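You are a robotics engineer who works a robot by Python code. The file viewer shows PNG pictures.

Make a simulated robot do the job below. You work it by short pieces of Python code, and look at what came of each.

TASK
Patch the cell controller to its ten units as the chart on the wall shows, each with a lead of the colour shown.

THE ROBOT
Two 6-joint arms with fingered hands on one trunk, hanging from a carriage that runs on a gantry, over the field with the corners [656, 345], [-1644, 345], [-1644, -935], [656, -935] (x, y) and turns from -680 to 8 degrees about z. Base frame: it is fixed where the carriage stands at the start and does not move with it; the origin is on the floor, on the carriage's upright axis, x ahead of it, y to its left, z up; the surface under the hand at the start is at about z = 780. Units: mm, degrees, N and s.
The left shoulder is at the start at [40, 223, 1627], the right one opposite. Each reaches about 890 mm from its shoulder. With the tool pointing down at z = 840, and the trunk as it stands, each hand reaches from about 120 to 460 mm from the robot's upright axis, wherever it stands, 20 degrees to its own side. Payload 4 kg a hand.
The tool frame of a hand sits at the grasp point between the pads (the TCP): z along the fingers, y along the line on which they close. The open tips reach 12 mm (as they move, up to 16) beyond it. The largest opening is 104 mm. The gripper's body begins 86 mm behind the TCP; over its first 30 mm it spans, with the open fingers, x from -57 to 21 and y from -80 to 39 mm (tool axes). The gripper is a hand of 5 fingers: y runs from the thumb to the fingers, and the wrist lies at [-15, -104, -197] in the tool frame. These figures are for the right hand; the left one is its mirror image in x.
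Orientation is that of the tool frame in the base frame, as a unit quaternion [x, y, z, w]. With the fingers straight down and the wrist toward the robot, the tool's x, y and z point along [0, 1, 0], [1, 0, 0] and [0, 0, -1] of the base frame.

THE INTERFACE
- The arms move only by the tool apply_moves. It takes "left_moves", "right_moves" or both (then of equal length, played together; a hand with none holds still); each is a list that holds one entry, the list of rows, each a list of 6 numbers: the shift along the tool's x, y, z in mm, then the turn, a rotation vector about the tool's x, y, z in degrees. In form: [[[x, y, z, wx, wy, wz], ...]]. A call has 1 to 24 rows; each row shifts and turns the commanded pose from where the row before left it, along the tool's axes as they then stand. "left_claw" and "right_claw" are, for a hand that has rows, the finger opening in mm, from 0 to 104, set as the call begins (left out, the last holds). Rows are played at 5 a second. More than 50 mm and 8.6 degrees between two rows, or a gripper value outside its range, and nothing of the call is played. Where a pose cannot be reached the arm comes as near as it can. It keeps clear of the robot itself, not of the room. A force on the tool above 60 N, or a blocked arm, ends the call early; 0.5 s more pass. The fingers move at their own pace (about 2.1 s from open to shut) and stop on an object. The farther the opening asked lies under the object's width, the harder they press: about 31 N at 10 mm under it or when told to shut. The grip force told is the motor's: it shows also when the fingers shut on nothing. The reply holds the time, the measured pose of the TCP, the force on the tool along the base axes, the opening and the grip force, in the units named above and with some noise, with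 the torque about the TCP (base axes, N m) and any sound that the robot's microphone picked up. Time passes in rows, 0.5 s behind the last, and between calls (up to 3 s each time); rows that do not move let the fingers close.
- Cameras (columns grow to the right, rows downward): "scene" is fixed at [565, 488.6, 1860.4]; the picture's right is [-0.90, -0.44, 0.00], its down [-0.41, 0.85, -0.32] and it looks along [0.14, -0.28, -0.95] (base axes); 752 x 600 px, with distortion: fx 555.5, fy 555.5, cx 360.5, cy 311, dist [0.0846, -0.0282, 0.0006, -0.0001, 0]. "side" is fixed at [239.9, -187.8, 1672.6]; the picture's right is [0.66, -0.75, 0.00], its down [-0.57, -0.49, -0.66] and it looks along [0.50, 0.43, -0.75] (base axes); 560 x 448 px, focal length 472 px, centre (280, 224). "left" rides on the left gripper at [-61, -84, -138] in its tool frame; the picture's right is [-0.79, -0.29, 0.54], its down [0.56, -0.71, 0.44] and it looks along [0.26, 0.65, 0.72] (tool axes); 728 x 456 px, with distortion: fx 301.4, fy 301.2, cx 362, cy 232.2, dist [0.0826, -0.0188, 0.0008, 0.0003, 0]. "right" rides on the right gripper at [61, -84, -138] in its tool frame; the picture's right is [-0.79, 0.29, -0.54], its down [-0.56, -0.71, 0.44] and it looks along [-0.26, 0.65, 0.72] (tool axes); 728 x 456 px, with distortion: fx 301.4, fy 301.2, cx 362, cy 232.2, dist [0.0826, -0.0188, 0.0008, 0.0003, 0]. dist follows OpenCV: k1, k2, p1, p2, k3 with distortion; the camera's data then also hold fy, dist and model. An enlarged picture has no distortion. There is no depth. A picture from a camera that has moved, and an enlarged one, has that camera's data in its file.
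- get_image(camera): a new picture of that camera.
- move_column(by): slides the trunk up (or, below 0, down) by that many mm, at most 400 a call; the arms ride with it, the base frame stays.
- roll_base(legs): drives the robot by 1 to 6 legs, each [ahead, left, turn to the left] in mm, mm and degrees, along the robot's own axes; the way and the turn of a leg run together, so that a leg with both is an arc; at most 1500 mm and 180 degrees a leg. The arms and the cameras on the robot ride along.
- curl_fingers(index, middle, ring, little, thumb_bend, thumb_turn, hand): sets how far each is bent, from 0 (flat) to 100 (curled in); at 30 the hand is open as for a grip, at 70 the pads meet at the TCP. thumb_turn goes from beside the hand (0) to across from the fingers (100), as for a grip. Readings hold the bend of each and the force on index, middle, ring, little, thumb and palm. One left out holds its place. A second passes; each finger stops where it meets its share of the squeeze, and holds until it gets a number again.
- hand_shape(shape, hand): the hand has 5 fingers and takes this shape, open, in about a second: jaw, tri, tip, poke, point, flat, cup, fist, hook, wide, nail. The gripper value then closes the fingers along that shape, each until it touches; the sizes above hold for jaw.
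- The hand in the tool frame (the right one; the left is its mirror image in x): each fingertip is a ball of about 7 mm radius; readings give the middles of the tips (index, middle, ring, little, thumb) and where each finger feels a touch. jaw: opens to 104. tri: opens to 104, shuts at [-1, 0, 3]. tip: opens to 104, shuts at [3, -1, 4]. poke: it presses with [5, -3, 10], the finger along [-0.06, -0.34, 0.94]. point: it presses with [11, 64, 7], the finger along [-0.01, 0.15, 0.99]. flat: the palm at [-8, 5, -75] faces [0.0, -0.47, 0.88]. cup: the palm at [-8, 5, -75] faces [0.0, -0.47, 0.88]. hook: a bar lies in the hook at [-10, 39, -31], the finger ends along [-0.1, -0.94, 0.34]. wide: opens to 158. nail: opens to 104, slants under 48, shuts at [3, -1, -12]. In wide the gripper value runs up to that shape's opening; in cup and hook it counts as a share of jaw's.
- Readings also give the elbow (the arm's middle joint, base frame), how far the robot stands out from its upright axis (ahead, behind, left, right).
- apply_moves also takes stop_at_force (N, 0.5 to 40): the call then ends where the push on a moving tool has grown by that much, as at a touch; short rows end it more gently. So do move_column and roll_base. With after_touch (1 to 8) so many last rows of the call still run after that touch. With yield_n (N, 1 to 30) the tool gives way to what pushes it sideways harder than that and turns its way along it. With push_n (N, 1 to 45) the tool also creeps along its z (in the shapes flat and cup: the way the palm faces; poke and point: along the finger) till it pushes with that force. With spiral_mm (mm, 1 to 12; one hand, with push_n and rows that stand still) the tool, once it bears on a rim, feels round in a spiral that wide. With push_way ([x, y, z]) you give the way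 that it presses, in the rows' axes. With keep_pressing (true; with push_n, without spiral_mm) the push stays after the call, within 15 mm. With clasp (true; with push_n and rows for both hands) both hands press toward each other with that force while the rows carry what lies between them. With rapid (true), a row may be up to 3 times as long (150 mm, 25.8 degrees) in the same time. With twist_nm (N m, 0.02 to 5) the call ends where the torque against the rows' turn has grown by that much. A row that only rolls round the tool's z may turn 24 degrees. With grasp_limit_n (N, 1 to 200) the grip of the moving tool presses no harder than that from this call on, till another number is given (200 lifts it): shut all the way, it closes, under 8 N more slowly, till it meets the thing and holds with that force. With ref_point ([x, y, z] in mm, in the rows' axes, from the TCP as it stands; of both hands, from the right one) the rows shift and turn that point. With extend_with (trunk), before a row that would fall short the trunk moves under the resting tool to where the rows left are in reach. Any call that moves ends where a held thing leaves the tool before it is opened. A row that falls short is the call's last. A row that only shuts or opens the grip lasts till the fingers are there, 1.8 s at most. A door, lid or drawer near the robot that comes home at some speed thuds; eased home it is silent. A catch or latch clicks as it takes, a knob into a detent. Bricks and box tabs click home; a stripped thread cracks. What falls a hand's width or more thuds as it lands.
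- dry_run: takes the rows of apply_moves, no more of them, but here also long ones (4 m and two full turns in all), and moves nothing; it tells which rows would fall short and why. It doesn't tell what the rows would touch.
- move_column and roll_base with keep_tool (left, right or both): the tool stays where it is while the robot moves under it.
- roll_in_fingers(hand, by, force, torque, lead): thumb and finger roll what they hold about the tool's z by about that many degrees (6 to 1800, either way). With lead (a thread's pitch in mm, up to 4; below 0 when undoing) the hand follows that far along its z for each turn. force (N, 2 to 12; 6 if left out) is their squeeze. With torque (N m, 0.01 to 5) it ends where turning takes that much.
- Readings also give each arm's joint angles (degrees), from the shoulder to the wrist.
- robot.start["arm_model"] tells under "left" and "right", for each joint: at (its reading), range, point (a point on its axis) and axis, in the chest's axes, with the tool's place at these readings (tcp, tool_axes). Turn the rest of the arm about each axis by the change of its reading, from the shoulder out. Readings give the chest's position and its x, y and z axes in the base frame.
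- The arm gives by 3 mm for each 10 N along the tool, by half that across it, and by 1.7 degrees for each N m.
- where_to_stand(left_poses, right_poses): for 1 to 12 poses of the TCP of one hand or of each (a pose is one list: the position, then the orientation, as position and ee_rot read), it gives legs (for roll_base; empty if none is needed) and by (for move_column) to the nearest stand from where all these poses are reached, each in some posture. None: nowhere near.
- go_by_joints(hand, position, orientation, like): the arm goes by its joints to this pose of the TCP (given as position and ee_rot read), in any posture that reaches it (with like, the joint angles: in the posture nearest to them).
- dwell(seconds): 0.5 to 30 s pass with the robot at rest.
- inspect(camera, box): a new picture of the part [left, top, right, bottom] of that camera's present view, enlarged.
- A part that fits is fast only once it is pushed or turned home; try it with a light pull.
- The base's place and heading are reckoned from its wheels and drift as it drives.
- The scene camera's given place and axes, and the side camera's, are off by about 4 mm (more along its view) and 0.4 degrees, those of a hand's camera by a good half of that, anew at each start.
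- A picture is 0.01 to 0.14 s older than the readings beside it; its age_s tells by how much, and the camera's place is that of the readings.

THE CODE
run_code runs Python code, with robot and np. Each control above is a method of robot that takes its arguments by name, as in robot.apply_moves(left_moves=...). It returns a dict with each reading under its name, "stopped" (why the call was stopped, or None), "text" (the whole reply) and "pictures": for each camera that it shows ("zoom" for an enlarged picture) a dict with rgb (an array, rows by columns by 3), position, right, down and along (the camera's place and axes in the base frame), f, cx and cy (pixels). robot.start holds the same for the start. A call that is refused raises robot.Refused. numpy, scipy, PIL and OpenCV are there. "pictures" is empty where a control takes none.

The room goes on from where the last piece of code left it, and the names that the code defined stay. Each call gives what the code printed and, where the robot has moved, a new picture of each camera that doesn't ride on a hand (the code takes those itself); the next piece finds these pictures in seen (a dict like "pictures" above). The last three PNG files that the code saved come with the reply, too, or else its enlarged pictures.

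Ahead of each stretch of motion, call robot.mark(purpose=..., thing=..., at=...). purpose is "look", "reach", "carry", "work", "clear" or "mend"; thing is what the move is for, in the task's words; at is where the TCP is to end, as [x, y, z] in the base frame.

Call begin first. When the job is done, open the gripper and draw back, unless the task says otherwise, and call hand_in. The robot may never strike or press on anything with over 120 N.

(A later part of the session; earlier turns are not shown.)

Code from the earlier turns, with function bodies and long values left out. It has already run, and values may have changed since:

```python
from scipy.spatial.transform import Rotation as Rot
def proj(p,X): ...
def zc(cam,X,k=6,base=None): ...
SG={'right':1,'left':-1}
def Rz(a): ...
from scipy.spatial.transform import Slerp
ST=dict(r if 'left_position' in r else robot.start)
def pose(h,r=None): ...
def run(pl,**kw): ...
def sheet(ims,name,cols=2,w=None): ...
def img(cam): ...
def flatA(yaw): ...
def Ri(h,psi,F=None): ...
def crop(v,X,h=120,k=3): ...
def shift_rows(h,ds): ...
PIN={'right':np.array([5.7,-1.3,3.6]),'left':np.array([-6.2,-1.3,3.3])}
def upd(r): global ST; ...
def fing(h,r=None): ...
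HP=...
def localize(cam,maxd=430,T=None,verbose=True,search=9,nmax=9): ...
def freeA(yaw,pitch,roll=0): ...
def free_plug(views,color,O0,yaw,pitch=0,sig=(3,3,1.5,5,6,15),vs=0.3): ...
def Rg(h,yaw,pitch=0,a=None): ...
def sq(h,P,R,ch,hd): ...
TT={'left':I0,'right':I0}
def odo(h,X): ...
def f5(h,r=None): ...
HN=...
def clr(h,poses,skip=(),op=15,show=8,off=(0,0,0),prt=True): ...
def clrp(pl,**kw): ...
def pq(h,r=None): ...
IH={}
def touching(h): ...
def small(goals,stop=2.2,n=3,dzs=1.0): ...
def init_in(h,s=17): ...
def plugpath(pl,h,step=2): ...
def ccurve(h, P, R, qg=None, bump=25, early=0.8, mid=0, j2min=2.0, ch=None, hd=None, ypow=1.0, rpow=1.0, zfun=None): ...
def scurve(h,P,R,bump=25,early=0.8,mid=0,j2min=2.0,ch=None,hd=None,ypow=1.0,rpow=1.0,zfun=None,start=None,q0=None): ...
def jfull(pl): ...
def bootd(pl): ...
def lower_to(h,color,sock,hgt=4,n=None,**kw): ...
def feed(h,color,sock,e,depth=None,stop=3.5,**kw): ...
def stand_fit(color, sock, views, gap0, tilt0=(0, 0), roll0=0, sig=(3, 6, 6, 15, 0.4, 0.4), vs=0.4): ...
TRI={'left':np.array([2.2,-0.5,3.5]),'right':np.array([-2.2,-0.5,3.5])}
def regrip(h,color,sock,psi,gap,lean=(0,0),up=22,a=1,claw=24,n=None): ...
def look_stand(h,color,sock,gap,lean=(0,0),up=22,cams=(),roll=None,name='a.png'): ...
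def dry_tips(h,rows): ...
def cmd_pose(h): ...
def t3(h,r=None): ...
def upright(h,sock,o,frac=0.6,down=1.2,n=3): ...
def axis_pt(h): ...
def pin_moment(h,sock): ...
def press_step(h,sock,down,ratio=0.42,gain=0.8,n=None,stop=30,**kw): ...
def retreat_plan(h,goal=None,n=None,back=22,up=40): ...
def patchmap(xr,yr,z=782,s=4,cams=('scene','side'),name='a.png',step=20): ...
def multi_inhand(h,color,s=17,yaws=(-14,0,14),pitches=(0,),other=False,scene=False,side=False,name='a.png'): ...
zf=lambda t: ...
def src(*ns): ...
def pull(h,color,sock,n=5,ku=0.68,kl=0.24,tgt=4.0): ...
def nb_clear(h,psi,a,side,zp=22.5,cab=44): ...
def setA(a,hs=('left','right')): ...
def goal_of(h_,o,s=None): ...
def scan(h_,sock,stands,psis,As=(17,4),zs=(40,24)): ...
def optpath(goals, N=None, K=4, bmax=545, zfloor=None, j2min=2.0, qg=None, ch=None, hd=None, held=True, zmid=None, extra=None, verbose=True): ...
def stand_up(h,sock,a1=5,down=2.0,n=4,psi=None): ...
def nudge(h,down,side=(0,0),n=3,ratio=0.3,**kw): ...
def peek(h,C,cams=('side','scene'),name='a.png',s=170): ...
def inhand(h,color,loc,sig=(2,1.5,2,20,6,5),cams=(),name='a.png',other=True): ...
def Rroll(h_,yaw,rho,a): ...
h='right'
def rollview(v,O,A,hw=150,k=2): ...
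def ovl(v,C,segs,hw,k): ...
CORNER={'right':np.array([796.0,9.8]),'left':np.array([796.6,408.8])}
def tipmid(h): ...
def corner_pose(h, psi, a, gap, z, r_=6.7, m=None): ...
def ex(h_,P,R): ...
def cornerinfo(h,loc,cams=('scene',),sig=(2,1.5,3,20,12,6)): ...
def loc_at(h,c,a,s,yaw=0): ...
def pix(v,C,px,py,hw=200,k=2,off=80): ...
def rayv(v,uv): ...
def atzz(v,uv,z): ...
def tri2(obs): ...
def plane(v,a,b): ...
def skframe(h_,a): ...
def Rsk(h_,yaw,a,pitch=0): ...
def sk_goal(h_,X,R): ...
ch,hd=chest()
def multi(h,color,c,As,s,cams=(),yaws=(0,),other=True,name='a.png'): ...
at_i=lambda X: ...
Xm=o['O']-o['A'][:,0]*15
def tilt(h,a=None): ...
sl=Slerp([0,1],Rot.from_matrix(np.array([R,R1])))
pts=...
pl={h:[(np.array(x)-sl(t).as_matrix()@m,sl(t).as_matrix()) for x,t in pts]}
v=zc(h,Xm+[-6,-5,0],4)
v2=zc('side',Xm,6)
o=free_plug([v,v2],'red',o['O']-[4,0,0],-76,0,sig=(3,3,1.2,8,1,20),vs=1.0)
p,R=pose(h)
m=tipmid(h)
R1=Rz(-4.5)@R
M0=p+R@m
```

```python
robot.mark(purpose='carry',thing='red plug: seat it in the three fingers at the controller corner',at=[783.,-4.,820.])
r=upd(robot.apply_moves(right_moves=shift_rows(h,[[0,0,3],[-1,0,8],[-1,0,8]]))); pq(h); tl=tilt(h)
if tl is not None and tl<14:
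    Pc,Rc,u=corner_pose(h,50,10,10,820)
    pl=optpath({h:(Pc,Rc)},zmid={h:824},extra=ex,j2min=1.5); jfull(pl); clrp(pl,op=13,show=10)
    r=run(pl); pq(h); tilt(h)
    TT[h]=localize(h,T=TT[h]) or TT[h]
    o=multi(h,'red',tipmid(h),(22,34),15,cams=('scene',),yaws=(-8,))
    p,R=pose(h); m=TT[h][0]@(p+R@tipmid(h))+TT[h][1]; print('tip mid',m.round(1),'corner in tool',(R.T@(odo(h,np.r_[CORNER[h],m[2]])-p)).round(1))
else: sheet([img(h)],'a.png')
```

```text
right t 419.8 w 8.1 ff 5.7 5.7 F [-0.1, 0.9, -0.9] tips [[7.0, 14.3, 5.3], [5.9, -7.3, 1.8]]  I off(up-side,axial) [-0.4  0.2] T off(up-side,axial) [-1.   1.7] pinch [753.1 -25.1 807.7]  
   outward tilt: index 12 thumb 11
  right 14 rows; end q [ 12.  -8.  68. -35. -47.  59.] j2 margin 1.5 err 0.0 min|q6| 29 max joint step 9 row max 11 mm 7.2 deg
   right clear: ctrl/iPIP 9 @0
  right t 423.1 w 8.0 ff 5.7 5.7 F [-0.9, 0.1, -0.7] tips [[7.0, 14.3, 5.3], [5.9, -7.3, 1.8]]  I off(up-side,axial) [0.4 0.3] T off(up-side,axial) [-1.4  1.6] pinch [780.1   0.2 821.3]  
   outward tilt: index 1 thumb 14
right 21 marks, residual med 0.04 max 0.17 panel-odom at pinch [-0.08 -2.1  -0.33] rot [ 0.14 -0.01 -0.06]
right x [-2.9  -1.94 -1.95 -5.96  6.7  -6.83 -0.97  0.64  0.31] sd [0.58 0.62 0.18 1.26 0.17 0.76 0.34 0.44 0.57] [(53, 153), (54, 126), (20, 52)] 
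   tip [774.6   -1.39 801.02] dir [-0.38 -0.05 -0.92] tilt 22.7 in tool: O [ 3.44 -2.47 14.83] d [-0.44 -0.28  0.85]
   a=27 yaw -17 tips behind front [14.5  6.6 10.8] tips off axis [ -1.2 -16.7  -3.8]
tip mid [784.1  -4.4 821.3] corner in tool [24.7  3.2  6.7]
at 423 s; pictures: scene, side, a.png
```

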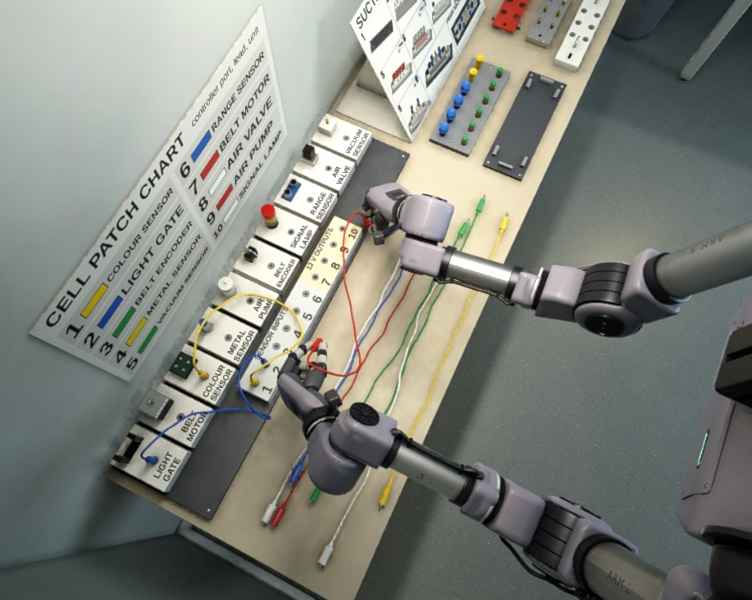

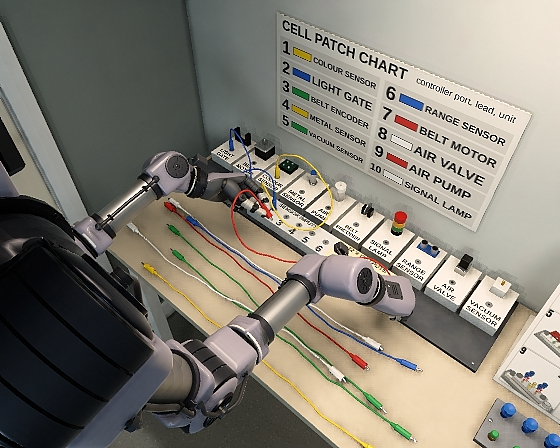

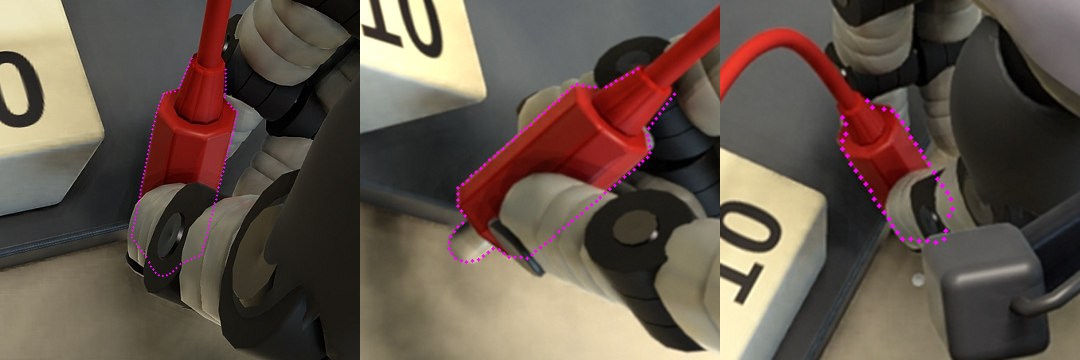

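```python
def Rya(h,psi,a,yw):
    # tool turned so that a plug lying at (a, yaw) in it stands upright
    d=np.array([-SG[h]*np.sin(np.radians(a))*np.cos(np.radians(yw)),np.sin(np.radians(yw)),np.cos(np.radians(a))*np.cos(np.radians(yw))]); y=np.array([0,1.,0])-d*d[1]; y/=np.linalg.norm(y)
    return Ri(h,psi,np.stack([d,y,np.cross(d,y)],1))
O,A=IH[h]['loc']; c=O+A[:,0]*((tipmid(h)-O)@A[:,0]); print('plug axis at the pinch',c)
for psi in (50,55,60):
    R1=Rya(h,psi,10,-13); u=np.array([np.cos(np.radians(psi)),np.sin(np.radians(psi)),0]); X=odo(h,np.r_[CORNER[h],815.5]-u*6.7)
    print(psi,sq(h,X-R1@(c-PIN[h]),R1,ch,hd)); clr(h,[(X+u*6-R1@c,R1)],op=13,show=8)
sheet([np.zeros((8,8,3),np.uint8)],'a.png')
```

```text
plug axis at the pinch [9.01 1.12 4.08]
50 [ 10  -9  61 -57 -36  78] e0 j2
   right clear: ctrl/itip 1 @0
55 [  9  -8  63 -51 -33  69] e0 j3
   right clear: ctrl/itip 1 @0
60 [  9  -7  65 -44 -30  60] e0 j4
   right clear: ctrl/itip -0 @0
at 423 s; pictures: a.png
```

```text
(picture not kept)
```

```python
def corner_push(h,c,psi,a,yw,z,push=6.0,r_=6.7,n=4):
    R1=TT[h][0].T@Rya(h,psi,a,yw); ps=np.radians(psi); u=np.array([np.cos(ps),np.sin(ps)*SG[h],0]); X=odo(h,np.r_[CORNER[h],z]-u*r_); p,R=pose(h); C0=p+R@c
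    sl=Slerp([0,1],Rot.from_matrix(np.array([R,R1]))); out=[]
    for t in np.linspace(0,1,n+1)[1:]:
        tr=min(1,t*n/(n-1)); Rt=sl(tr).as_matrix(); Ct=C0+(X-C0)*t; Ct[2]=C0[2]+(X[2]-C0[2])*tr; out.append((Ct-Rt@c,Rt))
    for k in (1,2,3): out.append((X+u*push*k/3-R1@c,R1))
    return out,u
out,u=corner_push(h,np.array([8.5,2.8,4.0]),52,10,-12,815.8,push=6.0); jfull({h:out})
robot.mark(purpose='work',thing='seat red plug in the three fingers against the controller corner',at=[float(v) for v in out[-1][0]])
r=run({h:out},stop_at_force=14); f5(h); t3(h); tilt(h,10)
TT[h]=localize(h,T=TT[h]) or TT[h]
o=multi(h,'red',[3,2.5,4],(10,),12.6,cams=('scene',),yaws=(-10,))
p,R=pose(h); m=TT[h][0]@(p+R@tipmid(h))+TT[h][1]; print('tip mid',m.round(1),'corner in tool',(R.T@(odo(h,np.r_[CORNER[h],m[2]])-p)).round(1))
```

```text
right 7 rows; end q [ 10.  -9.  62. -54. -36.  73.] j2 margin 2.1 err 0.0 min|q6| 36 max joint step 7 row max 3 mm 3.6 deg
  right t 424.9 w 7.9 ff [5.9, 0.0, 0.0, 0.0, 6.9, 0.0] F [-4.3, -4.7, 1.0] grip pt [786.5   1.2 813.5] []
   tips [[7.5, 14.3, 6.1], [-9.7, 8.5, 3.9], [4.5, -7.7, 1.4]] touch [[6.5, 9.9, 5.1], None, [5.5, -2.3, 2.0]] tq [-0.01, 0.03, -0.01]
   outward tilt: index -5 thumb 2
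right 19 marks, residual med 0.04 max 0.17 panel-odom at pinch [ 0.33 -1.55 -0.04] rot [0.1  0.   0.03]
right x [-0.41 -1.31 -1.24 -6.66 -3.41 -4.27 -0.52  0.15 -0.41] sd [0.44 0.46 0.12 1.83 0.2  0.53 0.32 0.47 0.44] [(82, 152), (40, 120), (16, 43)] 
   tip [789.02   3.73 792.42] dir [-0.09 -0.01 -1.  ] tilt 5.3 in tool: O [ 1.23 -2.53 15.18] d [-0.23 -0.28  0.93]
   a=14 yaw -16 tips behind front [14.6 11.1 12.2] tips off axis [  4.  -13.3  -0.1]
tip mid [794.5   4.  815.3] corner in tool [11.5  1.   4.2]
at 425 s; pictures: scene, side, a.png
```

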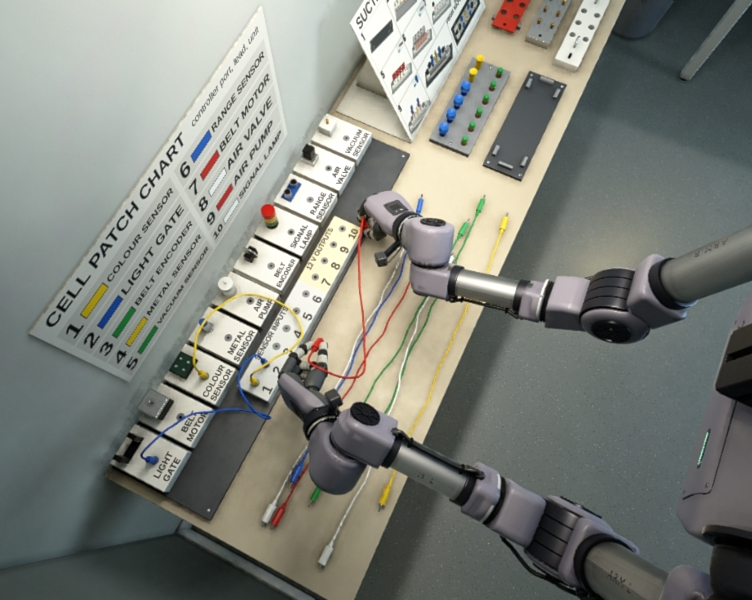

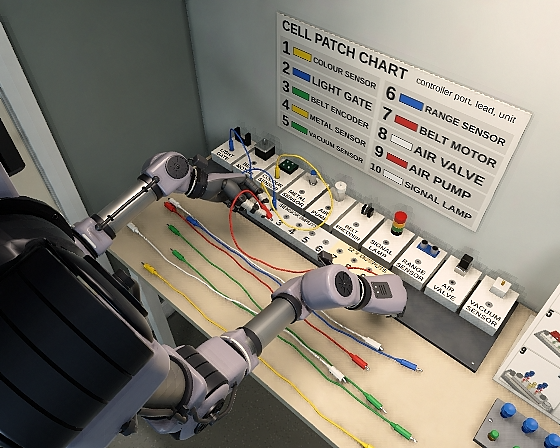

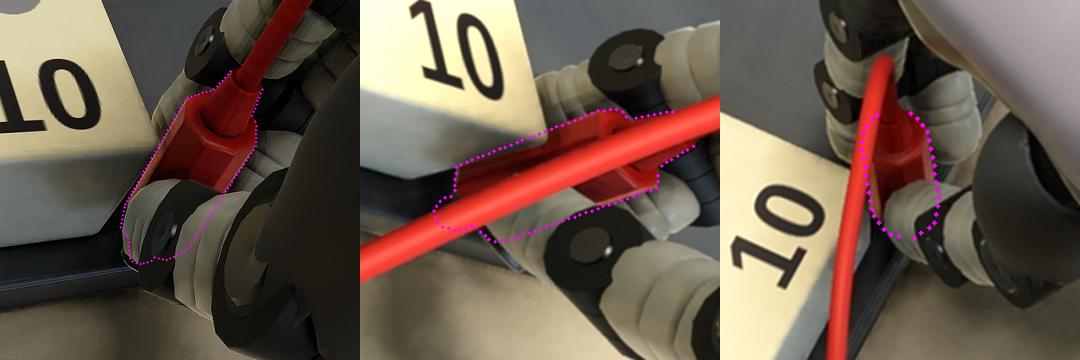

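```python
r=upd(robot.apply_moves(right_moves=shift_rows(h,[u*1.4]*3),stop_at_force=8)); f5(h); t3(h); tilt(h,10)
TT[h]=localize(h,T=TT[h]) or TT[h]
o=multi(h,'red',[1.5,1.5,4],(10,),12.6,cams=('scene',),yaws=(-14,))
p,R=pose(h); m=TT[h][0]@(p+R@tipmid(h))+TT[h][1]; print('tip mid',m.round(1),'corner in tool',(R.T@(odo(h,np.r_[CORNER[h],m[2]])-p)).round(1))
```

```text
right t 426.8 w 7.6 ff [2.5, 6.8, 0.2, 0.0, 0.7, 0.1] F [0.0, -6.4, -0.4] grip pt [790.9   1.3 813.4] ['stopped in row 3 (right hand): the held thing left the tool; the commanded pose is now the measured one']
   tips [[6.4, 9.9, 4.4], [-10.4, 6.7, 3.4], [6.5, -12.4, 4.5]] touch [[4.2, 6.4, 2.8], [-6.2, 4.1, 6.6], [3.6, -5.6, 4.8]] tq [-0.01, 0.03, -0.02]
   outward tilt: index -35 thumb -22
right 21 marks, residual med 0.07 max 0.18 panel-odom at pinch [ 0.85 -2.1   0.32] rot [ 0.03 -0.26 -0.08]
right x [ 0.37 -1.53  2.77 37.09 -0.22 12.82 -1.21 -0.59  0.02] sd [0.74 0.86 0.25 3.44 0.41 0.54 0.36 0.56 0.53] [(18, 125), (21, 109), (12, 42)] 
   tip [794.94  -4.03 792.27] dir [ 0.12 -0.12 -0.98] tilt 9.8 in tool: O [-3.5   0.22 15.99] d [-0.18 -0.06  0.98]
   a=10 yaw -3 tips behind front [13.7 11.5 12.4] tips off axis [ 7.7 -9.   7.8]
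tip mid [796.4   6.6 814. ] corner in tool [ 8.8 -3.5  4.3]
at 428 s; pictures: scene, side, a.png
```

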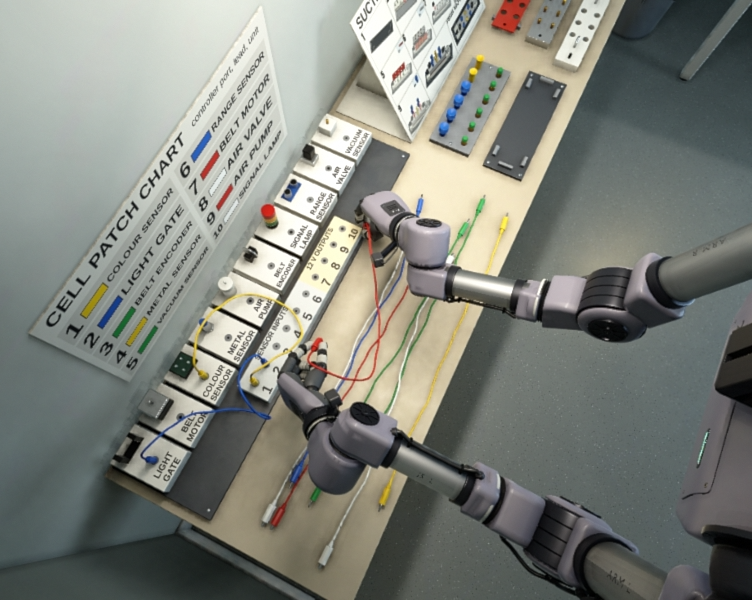

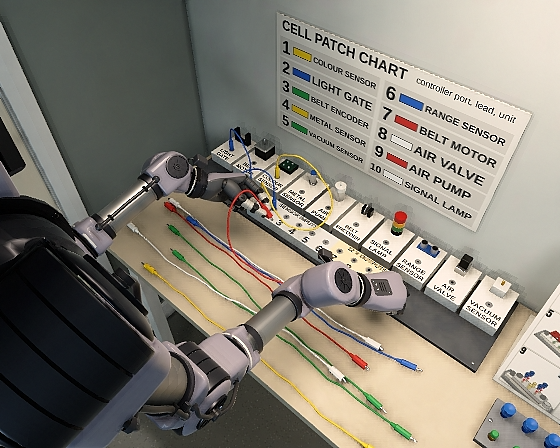

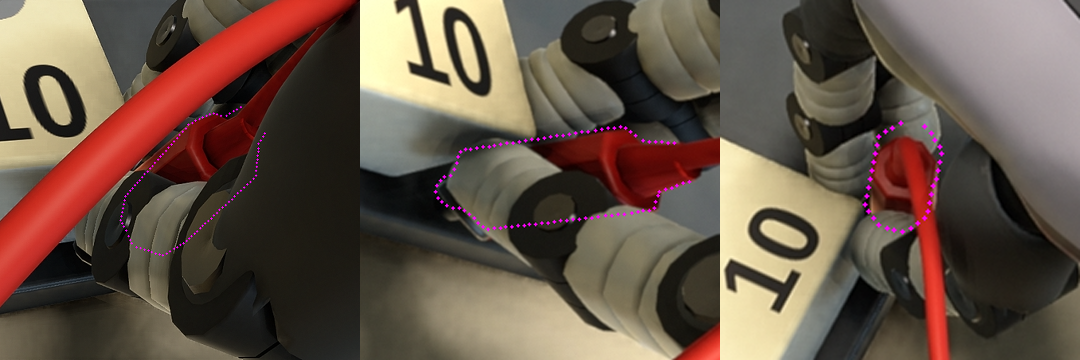

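```python
r=upd(robot.apply_moves(right_moves=shift_rows(h,[[0,0,0]]*4),right_claw=0,grasp_limit_n=16)); f5(h); t3(h)
o=multi(h,'red',[-1.5,-0.5,4],(5,),12.6,cams=('scene',),yaws=(-3,))
```

```text
right t 432.0 w 1.0 ff [7.9, 13.5, 0.0, 0.0, 15.9, 0.0] F [1.4, -6.6, 0.0] grip pt [790.4   2.4 813.8] []
   tips [[5.4, 8.0, 4.5], [-9.4, 9.0, 5.9], [3.9, -5.8, 2.0]] touch [[7.6, 3.9, 2.9], [-7.0, 5.9, 4.8], [1.1, -2.8, 3.1]] tq [-0.04, -0.01, -0.06]
right x [-2.29  0.66  0.33 42.29  2.42  0.65 -0.8   0.31 -0.84] sd [0.75 0.63 0.32 2.11 0.57 0.71 0.37 0.54 0.53] [(25, 136), (26, 121), (8, 43)] 
   tip [795.36   0.76 793.53] dir [ 0.19  0.   -0.98] tilt 11.1 in tool: O [-2.01 -0.54 14.32] d [-0.04 -0.08  1.  ]
   a=3 yaw -4 tips behind front [10.8  8.8 12.1] tips off axis [ 7.  -7.8  5.3]
at 432 s; pictures: scene, side, a.png
```

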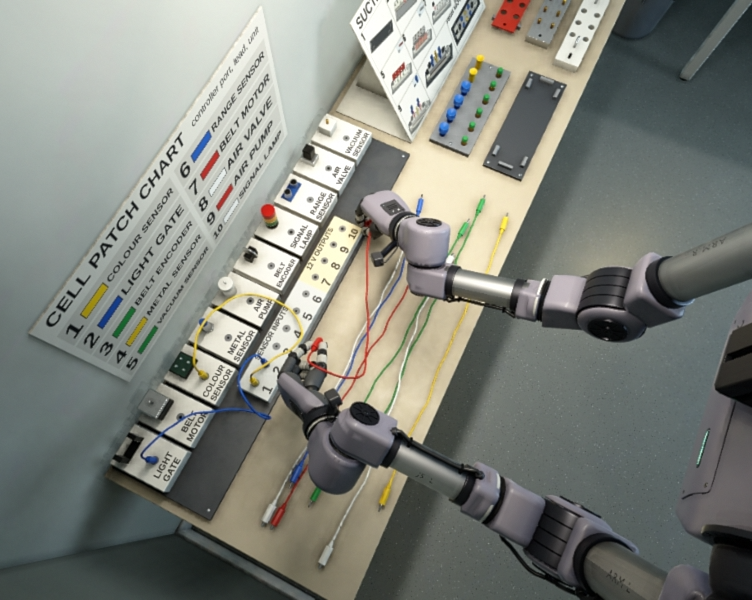

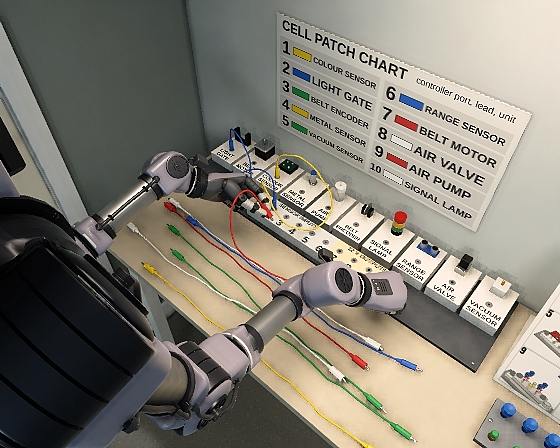

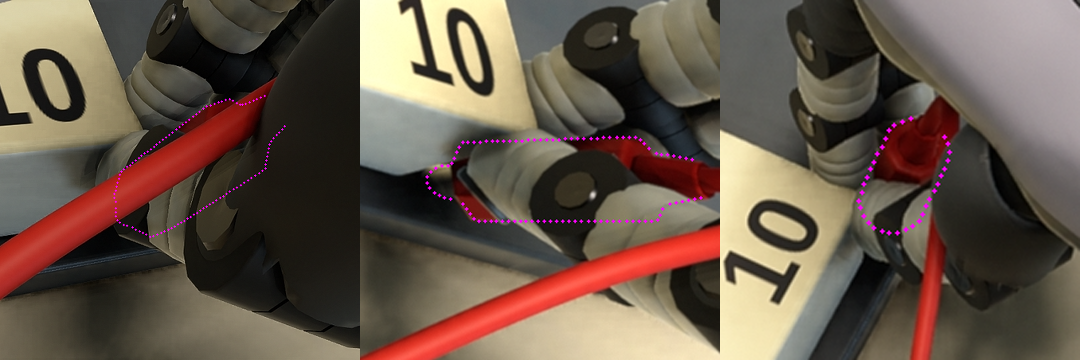

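```python
r=upd(robot.apply_moves(right_moves=shift_rows(h,[[0,1.2,-0.3],[0,2.0,-0.3],[0,0,0]]),right_claw=11)); f5(h); t3(h)
TT[h]=localize(h,T=TT[h],verbose=False) or TT[h]
o=multi(h,'red',[-2,1.5,4],(5,),12,cams=('scene',),yaws=(-5,))
p,R=pose(h); m=TT[h][0]@(p+R@tipmid(h))+TT[h][1]; print('tip mid',m.round(1),'corner in tool',(R.T@(odo(h,np.r_[CORNER[h],m[2]])-p)).round(1))
```

```text
right t 433.1 w 12.8 ff [4.6, 0.1, 0.0, 0.0, 0.1, 0.1] F [-2.7, -5.2, 0.5] grip pt [789.1   6.2 812.8] []
   tips [[6.6, 15.4, 3.9], [-9.8, 13.3, 4.1], [-1.7, -15.6, 3.0]] touch [[11.0, 11.6, 3.9], None, None] tq [0.02, 0.0, -0.06]
right x [  7.34  -3.08  -2.38 -15.75 -13.62  10.88  -0.69  -1.14   0.74] sd [0.9  0.68 0.34 2.66 0.84 1.44 0.35 0.54 0.56] [(13, 105), (10, 92), (13, 37)] 
   tip [792.59  -2.02 786.1 ] dir [ 0.13 -0.3  -0.95] tilt 18.9 in tool: O [-5.21 -0.65 22.23] d [-0.32  0.07  0.95]
   a=19 yaw 4 tips behind front [20.  14.7 20.3] tips off axis [  5.4 -10.1  -2.8]
tip mid [791.8   7.8 813.8] corner in tool [6.5 1.9 4.6]
at 434 s; pictures: scene, side, a.png
```

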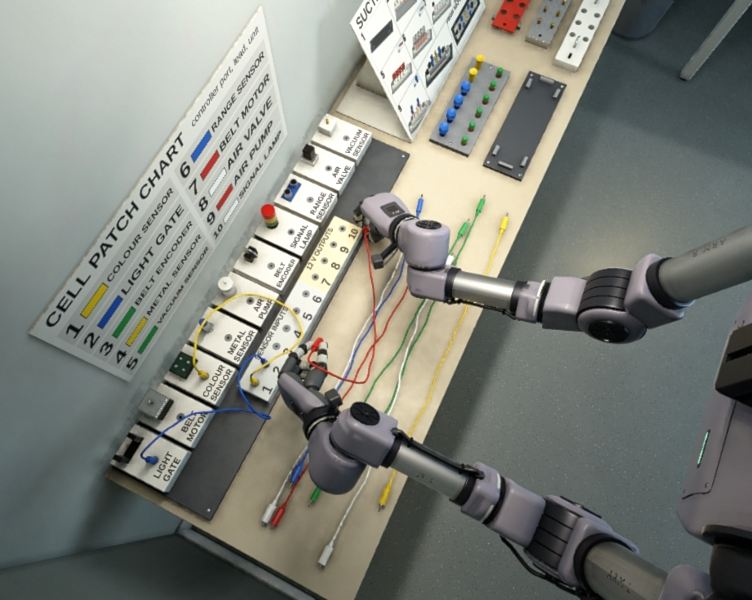

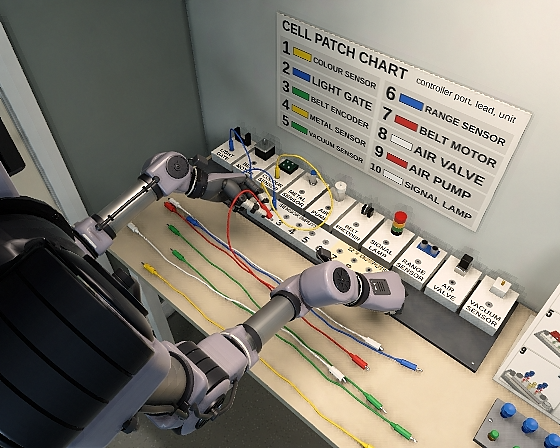

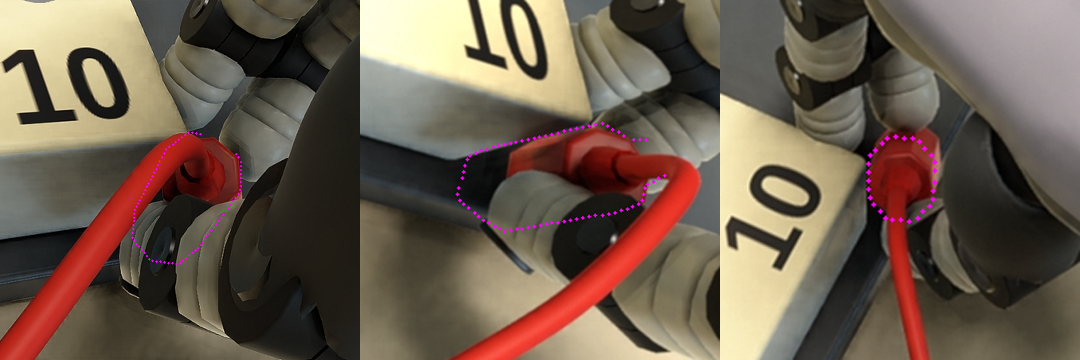

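```python
h='right'
f5(h); t3(h)
p,R=pose(h); print(p.round(1)); print(R.round(3)); print(TRI, PIN)
C=np.array([791,4,806.])
vs=peek(h,C,s=200)
print(TT[h])
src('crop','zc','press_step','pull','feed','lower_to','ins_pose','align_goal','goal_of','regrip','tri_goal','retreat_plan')
```

```text
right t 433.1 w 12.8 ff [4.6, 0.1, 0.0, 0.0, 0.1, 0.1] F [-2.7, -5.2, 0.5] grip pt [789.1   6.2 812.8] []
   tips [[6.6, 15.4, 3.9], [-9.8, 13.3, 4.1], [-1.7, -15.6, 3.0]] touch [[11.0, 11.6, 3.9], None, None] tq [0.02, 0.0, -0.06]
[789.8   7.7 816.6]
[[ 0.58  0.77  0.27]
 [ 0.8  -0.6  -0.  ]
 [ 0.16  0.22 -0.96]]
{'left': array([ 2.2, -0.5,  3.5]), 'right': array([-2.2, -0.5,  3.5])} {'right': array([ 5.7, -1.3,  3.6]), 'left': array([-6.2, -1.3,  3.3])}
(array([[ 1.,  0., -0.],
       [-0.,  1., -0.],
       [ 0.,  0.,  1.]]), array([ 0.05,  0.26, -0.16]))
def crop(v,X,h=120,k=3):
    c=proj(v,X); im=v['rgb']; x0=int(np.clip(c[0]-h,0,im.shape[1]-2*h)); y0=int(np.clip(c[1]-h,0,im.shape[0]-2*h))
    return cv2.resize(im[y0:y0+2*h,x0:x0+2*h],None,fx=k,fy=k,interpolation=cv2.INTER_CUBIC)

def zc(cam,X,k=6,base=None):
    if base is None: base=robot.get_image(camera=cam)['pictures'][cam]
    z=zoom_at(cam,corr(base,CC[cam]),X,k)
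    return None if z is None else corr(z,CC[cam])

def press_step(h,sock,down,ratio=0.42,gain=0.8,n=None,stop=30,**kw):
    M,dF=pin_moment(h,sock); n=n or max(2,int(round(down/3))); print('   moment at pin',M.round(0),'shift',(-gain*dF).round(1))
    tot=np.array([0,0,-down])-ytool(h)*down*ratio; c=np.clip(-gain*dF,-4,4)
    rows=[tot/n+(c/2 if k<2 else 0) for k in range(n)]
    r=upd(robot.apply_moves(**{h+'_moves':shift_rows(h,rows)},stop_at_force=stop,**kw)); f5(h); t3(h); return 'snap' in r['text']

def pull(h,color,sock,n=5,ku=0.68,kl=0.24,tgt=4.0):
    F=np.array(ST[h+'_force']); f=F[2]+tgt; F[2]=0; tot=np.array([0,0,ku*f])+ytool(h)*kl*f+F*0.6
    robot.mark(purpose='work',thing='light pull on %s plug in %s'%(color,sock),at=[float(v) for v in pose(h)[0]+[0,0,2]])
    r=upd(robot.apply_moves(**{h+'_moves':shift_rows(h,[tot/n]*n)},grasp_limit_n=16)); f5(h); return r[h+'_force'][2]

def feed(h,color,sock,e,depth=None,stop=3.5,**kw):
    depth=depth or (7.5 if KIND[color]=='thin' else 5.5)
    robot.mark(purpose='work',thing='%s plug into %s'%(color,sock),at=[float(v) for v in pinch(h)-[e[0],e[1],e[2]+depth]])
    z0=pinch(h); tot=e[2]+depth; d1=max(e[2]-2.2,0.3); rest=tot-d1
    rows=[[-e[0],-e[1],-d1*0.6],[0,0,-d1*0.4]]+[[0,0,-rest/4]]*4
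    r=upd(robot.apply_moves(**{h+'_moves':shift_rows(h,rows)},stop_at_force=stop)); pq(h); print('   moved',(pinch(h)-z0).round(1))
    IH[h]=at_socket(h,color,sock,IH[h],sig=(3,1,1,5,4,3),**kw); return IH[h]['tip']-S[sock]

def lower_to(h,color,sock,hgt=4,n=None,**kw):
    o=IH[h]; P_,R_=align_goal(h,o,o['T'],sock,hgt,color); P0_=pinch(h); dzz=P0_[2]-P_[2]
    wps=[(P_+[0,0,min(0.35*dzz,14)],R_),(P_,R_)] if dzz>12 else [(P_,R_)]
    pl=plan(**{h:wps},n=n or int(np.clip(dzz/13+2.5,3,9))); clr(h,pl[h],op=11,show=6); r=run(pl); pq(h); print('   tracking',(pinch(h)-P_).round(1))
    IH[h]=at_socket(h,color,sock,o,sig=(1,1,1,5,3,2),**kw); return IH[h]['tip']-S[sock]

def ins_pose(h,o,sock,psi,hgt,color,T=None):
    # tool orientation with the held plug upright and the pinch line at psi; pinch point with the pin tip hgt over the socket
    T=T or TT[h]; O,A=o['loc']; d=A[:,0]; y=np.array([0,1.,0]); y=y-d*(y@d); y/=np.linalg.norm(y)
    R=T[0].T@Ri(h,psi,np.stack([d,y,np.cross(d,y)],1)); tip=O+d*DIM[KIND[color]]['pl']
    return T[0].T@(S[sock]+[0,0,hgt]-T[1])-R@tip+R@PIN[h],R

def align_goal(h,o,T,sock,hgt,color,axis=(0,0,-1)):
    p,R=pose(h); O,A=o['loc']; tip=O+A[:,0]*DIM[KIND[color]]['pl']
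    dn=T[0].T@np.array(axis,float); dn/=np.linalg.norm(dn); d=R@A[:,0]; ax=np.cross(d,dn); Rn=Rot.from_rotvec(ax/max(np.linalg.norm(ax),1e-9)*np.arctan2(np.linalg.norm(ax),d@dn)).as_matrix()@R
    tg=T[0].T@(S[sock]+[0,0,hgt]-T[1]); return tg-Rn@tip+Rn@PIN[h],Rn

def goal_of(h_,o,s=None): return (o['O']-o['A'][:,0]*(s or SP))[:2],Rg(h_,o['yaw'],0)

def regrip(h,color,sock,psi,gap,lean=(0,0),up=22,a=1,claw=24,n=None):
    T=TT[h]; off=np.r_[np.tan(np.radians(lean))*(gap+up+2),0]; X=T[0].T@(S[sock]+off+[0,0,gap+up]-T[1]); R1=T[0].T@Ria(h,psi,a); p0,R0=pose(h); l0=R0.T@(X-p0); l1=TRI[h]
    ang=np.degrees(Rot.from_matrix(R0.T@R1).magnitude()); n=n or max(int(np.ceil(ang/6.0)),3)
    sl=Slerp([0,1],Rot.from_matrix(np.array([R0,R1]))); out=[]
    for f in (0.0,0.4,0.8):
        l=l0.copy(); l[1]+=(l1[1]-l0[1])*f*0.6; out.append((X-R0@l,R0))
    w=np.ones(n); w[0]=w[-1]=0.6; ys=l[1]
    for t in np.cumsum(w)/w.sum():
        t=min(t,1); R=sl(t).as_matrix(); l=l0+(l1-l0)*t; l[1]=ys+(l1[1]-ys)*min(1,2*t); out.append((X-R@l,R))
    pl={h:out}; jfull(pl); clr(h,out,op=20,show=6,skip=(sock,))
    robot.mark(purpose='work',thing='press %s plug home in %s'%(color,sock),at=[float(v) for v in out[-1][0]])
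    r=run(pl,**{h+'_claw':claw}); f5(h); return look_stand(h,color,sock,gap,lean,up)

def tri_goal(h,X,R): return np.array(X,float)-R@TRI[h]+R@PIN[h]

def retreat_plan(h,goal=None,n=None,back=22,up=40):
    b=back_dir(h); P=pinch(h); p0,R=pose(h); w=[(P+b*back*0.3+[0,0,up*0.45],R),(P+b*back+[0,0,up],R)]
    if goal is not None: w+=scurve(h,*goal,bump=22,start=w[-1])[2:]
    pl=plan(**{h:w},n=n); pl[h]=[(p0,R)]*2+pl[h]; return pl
at 434 s; pictures: a.png
```

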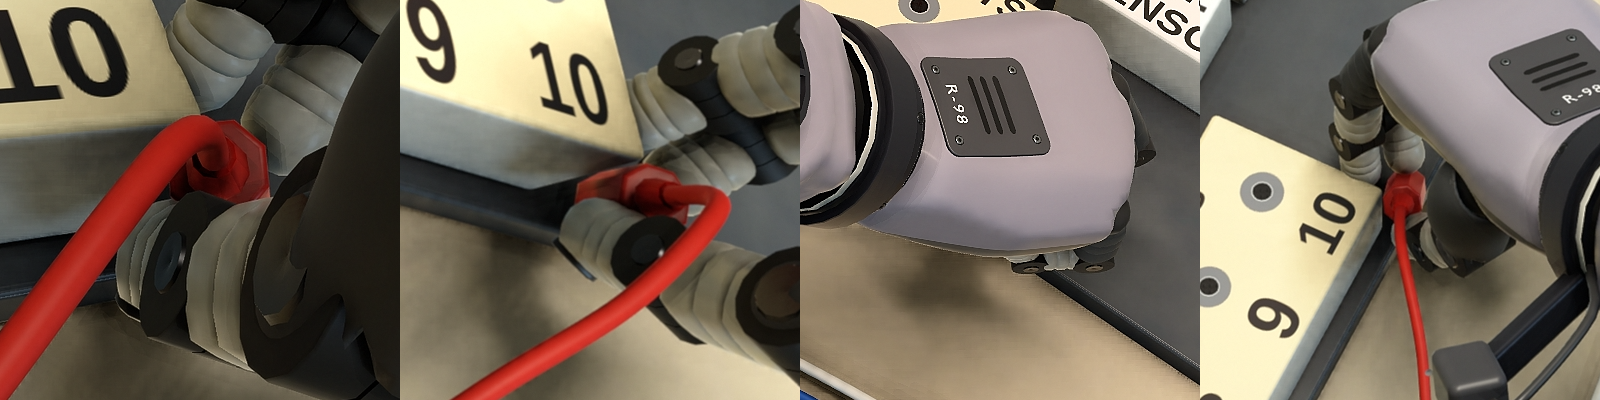

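```python
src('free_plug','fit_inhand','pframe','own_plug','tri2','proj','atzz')
sheet([crop(v,C,150,2) for v in vs],'a.png',2)
```

```text
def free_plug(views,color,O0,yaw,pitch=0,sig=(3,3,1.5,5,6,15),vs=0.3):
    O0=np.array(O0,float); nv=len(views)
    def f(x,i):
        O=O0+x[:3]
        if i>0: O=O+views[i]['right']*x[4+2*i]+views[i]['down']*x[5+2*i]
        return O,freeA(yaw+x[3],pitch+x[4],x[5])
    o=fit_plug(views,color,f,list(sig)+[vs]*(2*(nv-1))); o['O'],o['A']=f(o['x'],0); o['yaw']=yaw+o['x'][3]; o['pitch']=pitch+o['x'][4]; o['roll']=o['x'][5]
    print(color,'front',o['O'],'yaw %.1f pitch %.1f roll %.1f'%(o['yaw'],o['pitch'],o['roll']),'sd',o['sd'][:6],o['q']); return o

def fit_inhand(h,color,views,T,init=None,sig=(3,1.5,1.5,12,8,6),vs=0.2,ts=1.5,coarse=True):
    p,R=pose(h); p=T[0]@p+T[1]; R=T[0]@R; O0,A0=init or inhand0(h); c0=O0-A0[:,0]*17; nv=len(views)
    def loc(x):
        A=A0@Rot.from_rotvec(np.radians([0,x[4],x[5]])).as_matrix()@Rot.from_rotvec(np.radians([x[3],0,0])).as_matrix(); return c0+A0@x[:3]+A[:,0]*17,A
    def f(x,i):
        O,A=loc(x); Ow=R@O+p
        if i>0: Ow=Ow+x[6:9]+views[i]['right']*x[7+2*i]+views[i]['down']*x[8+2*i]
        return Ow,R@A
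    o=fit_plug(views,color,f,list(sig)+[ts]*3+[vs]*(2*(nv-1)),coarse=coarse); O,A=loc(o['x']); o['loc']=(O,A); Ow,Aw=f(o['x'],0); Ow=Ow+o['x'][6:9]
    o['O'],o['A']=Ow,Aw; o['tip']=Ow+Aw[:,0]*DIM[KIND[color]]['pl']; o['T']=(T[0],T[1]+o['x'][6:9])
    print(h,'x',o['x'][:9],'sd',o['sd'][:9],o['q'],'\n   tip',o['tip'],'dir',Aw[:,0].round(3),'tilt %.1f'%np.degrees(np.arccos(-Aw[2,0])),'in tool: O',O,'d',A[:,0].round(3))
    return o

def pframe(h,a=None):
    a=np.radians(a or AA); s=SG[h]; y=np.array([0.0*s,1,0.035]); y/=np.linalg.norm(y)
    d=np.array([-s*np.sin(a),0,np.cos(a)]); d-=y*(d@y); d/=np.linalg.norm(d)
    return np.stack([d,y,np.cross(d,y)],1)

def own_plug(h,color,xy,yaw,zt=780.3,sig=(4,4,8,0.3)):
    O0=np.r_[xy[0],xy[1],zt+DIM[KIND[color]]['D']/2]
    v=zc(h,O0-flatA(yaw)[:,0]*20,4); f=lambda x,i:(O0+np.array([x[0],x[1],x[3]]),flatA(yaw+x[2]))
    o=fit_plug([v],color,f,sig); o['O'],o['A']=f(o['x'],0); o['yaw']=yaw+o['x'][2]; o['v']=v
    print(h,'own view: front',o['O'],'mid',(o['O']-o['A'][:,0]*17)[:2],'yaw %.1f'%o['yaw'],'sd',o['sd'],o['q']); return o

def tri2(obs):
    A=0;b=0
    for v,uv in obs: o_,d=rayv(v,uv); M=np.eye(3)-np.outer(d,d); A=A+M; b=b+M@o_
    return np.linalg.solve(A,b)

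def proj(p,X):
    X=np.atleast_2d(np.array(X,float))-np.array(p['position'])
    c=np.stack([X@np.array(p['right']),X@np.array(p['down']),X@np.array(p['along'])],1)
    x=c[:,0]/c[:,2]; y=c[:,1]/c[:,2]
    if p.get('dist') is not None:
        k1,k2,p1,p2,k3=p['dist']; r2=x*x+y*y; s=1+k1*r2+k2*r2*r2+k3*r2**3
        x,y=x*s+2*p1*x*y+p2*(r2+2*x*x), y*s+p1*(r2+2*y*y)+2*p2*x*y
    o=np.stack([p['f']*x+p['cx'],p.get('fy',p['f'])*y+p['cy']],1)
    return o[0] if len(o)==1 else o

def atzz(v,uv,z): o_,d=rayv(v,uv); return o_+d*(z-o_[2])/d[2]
at 434 s; pictures: a.png
```

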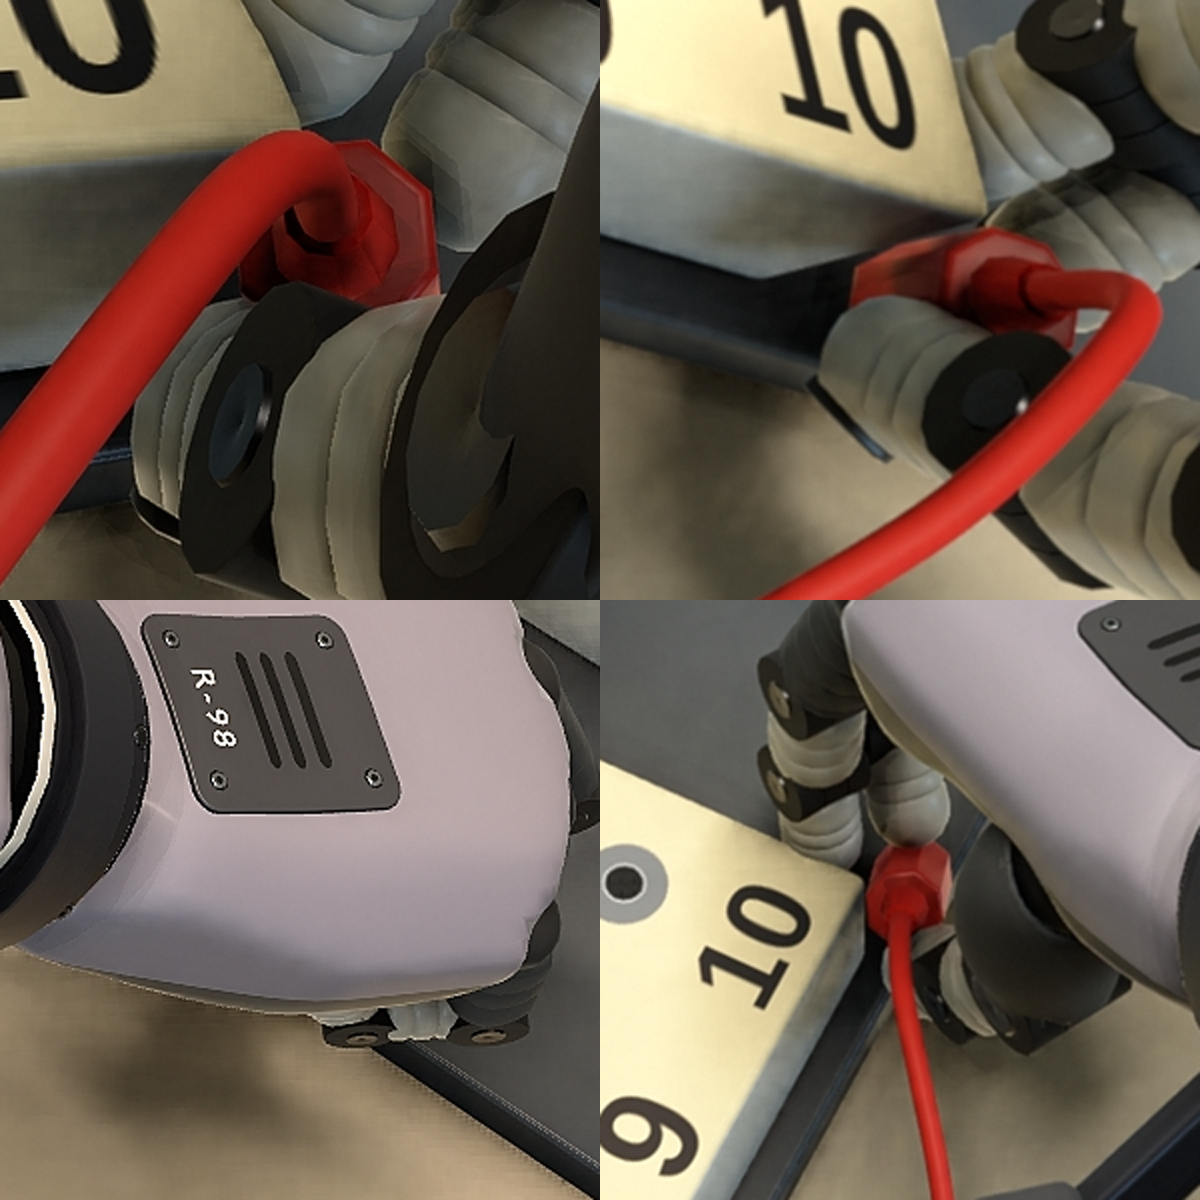

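```python
def unc(v,X,uv,h_=150,k=2):
    c=proj(v,X); im=v['rgb']; x0=int(np.clip(c[0]-h_,0,im.shape[1]-2*h_)); y0=int(np.clip(c[1]-h_,0,im.shape[0]-2*h_)); return (x0+uv[0]/k,y0+uv[1]/k)
rear=tri2([(vs[0],unc(vs[0],C,(353,228))),(vs[1],unc(vs[1],C,(400,290))),(vs[3],unc(vs[3],C,(309,291)))])
boot=tri2([(vs[0],unc(vs[0],C,(320,213))),(vs[1],unc(vs[1],C,(437,286))),(vs[3],unc(vs[3],C,(300,316)))])
print(rear,boot,np.linalg.norm(boot-rear))
d=(rear-boot)/np.linalg.norm(boot-rear); print(d)
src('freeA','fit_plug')
p,R=pose(h)
for i in (0,1,4): print((p+R@np.array(ST['right_fingertips'][i])).round(1))
```

```text
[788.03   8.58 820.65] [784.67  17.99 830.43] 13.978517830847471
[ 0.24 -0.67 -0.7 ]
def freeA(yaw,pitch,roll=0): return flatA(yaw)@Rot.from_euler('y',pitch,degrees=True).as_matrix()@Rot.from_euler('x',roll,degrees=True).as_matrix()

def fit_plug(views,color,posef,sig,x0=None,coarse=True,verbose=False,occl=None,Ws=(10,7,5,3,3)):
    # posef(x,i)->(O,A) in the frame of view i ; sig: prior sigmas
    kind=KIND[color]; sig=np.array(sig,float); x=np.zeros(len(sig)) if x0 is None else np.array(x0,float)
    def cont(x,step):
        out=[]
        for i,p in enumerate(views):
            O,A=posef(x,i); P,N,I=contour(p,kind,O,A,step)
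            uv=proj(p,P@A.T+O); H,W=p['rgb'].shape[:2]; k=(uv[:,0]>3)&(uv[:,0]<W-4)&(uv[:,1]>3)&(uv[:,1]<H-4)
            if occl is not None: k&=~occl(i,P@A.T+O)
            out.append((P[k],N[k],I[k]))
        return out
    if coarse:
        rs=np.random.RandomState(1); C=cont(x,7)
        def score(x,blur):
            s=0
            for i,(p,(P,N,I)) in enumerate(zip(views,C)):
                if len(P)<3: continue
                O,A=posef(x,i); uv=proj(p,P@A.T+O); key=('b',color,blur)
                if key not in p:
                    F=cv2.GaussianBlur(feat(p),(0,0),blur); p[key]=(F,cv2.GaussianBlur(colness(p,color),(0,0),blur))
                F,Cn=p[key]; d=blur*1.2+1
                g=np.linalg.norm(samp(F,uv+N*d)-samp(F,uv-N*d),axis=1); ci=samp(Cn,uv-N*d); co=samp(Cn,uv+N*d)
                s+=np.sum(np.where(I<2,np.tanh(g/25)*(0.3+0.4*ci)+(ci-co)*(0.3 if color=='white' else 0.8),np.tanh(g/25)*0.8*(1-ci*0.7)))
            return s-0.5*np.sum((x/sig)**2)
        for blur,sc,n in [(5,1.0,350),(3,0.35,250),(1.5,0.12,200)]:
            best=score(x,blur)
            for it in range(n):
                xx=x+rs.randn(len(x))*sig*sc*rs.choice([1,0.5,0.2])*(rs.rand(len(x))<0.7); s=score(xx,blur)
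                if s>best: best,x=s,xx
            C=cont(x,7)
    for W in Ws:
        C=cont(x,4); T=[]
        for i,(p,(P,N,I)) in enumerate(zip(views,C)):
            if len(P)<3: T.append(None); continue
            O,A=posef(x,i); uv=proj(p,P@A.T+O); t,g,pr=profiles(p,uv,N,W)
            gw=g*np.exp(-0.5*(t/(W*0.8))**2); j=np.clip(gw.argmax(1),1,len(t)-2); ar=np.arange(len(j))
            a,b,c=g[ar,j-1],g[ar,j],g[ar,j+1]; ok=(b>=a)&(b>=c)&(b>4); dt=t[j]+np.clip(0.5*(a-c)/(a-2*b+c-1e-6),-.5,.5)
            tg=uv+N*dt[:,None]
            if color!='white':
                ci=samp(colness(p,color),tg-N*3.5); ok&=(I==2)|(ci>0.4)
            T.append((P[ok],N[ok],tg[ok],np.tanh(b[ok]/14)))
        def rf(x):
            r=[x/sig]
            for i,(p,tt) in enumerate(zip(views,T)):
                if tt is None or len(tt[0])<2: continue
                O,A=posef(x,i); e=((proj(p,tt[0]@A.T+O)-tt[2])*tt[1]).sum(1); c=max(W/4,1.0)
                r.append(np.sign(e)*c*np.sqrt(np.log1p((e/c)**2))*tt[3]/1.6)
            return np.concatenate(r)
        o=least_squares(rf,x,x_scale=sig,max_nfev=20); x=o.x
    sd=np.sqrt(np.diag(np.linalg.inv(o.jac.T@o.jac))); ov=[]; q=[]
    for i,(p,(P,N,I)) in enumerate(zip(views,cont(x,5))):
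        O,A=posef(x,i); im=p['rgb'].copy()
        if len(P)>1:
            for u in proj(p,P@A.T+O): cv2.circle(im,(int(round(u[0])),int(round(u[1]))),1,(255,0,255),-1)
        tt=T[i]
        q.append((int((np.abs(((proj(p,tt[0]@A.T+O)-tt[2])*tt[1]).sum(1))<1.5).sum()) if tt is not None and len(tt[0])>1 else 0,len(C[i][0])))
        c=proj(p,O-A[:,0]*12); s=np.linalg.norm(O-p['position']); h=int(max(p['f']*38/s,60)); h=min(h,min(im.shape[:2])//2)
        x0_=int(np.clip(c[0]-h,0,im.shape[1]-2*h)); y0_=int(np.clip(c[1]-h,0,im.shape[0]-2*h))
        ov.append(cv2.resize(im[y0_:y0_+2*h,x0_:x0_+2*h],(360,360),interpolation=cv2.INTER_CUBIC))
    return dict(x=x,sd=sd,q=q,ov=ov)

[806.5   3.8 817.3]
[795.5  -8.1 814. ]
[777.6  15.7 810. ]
at 434 s; pictures: none, as the robot has not moved
```

```python
import io,contextlib
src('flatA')
V=[vs[0],vs[1],vs[3]]
res=[]
for yaw in (-75,-50,-25,0):
  for pit in (45,60):
    A=freeA(yaw,pit); O0=rear+A[:,0]*30
    with contextlib.redirect_stdout(io.StringIO()) as f: o=free_plug(V,'red',O0,yaw,pit,sig=(3,3,3,12,8,15))
    res.append((sum(q[0] for q in o['q']),o,f.getvalue()))
res.sort(key=lambda t:-t[0])
for s_,o,t in res[:5]: print(s_,t.strip(),'rear',(o['O']-o['A'][:,0]*30).round(1),'tip',(o['O']+o['A'][:,0]*9.5).round(1))
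sheet(res[0][1]['ov']+res[1][1]['ov'],'a.png',3)
```

```text
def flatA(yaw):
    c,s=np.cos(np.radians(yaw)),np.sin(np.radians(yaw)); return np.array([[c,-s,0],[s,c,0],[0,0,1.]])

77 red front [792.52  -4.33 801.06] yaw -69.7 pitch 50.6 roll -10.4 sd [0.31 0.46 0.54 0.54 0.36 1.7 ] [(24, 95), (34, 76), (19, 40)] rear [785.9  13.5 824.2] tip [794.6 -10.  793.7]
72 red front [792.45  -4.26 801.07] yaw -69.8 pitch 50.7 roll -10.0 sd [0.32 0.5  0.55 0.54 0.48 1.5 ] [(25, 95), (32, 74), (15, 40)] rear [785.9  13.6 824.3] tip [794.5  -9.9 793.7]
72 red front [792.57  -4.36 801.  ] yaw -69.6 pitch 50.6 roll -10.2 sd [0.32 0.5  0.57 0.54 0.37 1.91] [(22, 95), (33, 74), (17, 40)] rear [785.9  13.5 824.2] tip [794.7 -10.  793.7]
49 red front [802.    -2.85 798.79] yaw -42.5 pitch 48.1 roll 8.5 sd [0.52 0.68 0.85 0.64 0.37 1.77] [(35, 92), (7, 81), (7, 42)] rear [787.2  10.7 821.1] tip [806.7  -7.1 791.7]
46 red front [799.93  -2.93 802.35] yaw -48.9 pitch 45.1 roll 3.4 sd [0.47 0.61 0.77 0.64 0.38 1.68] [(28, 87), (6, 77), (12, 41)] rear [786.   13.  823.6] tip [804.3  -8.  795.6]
at 434 s; pictures: a.png
```

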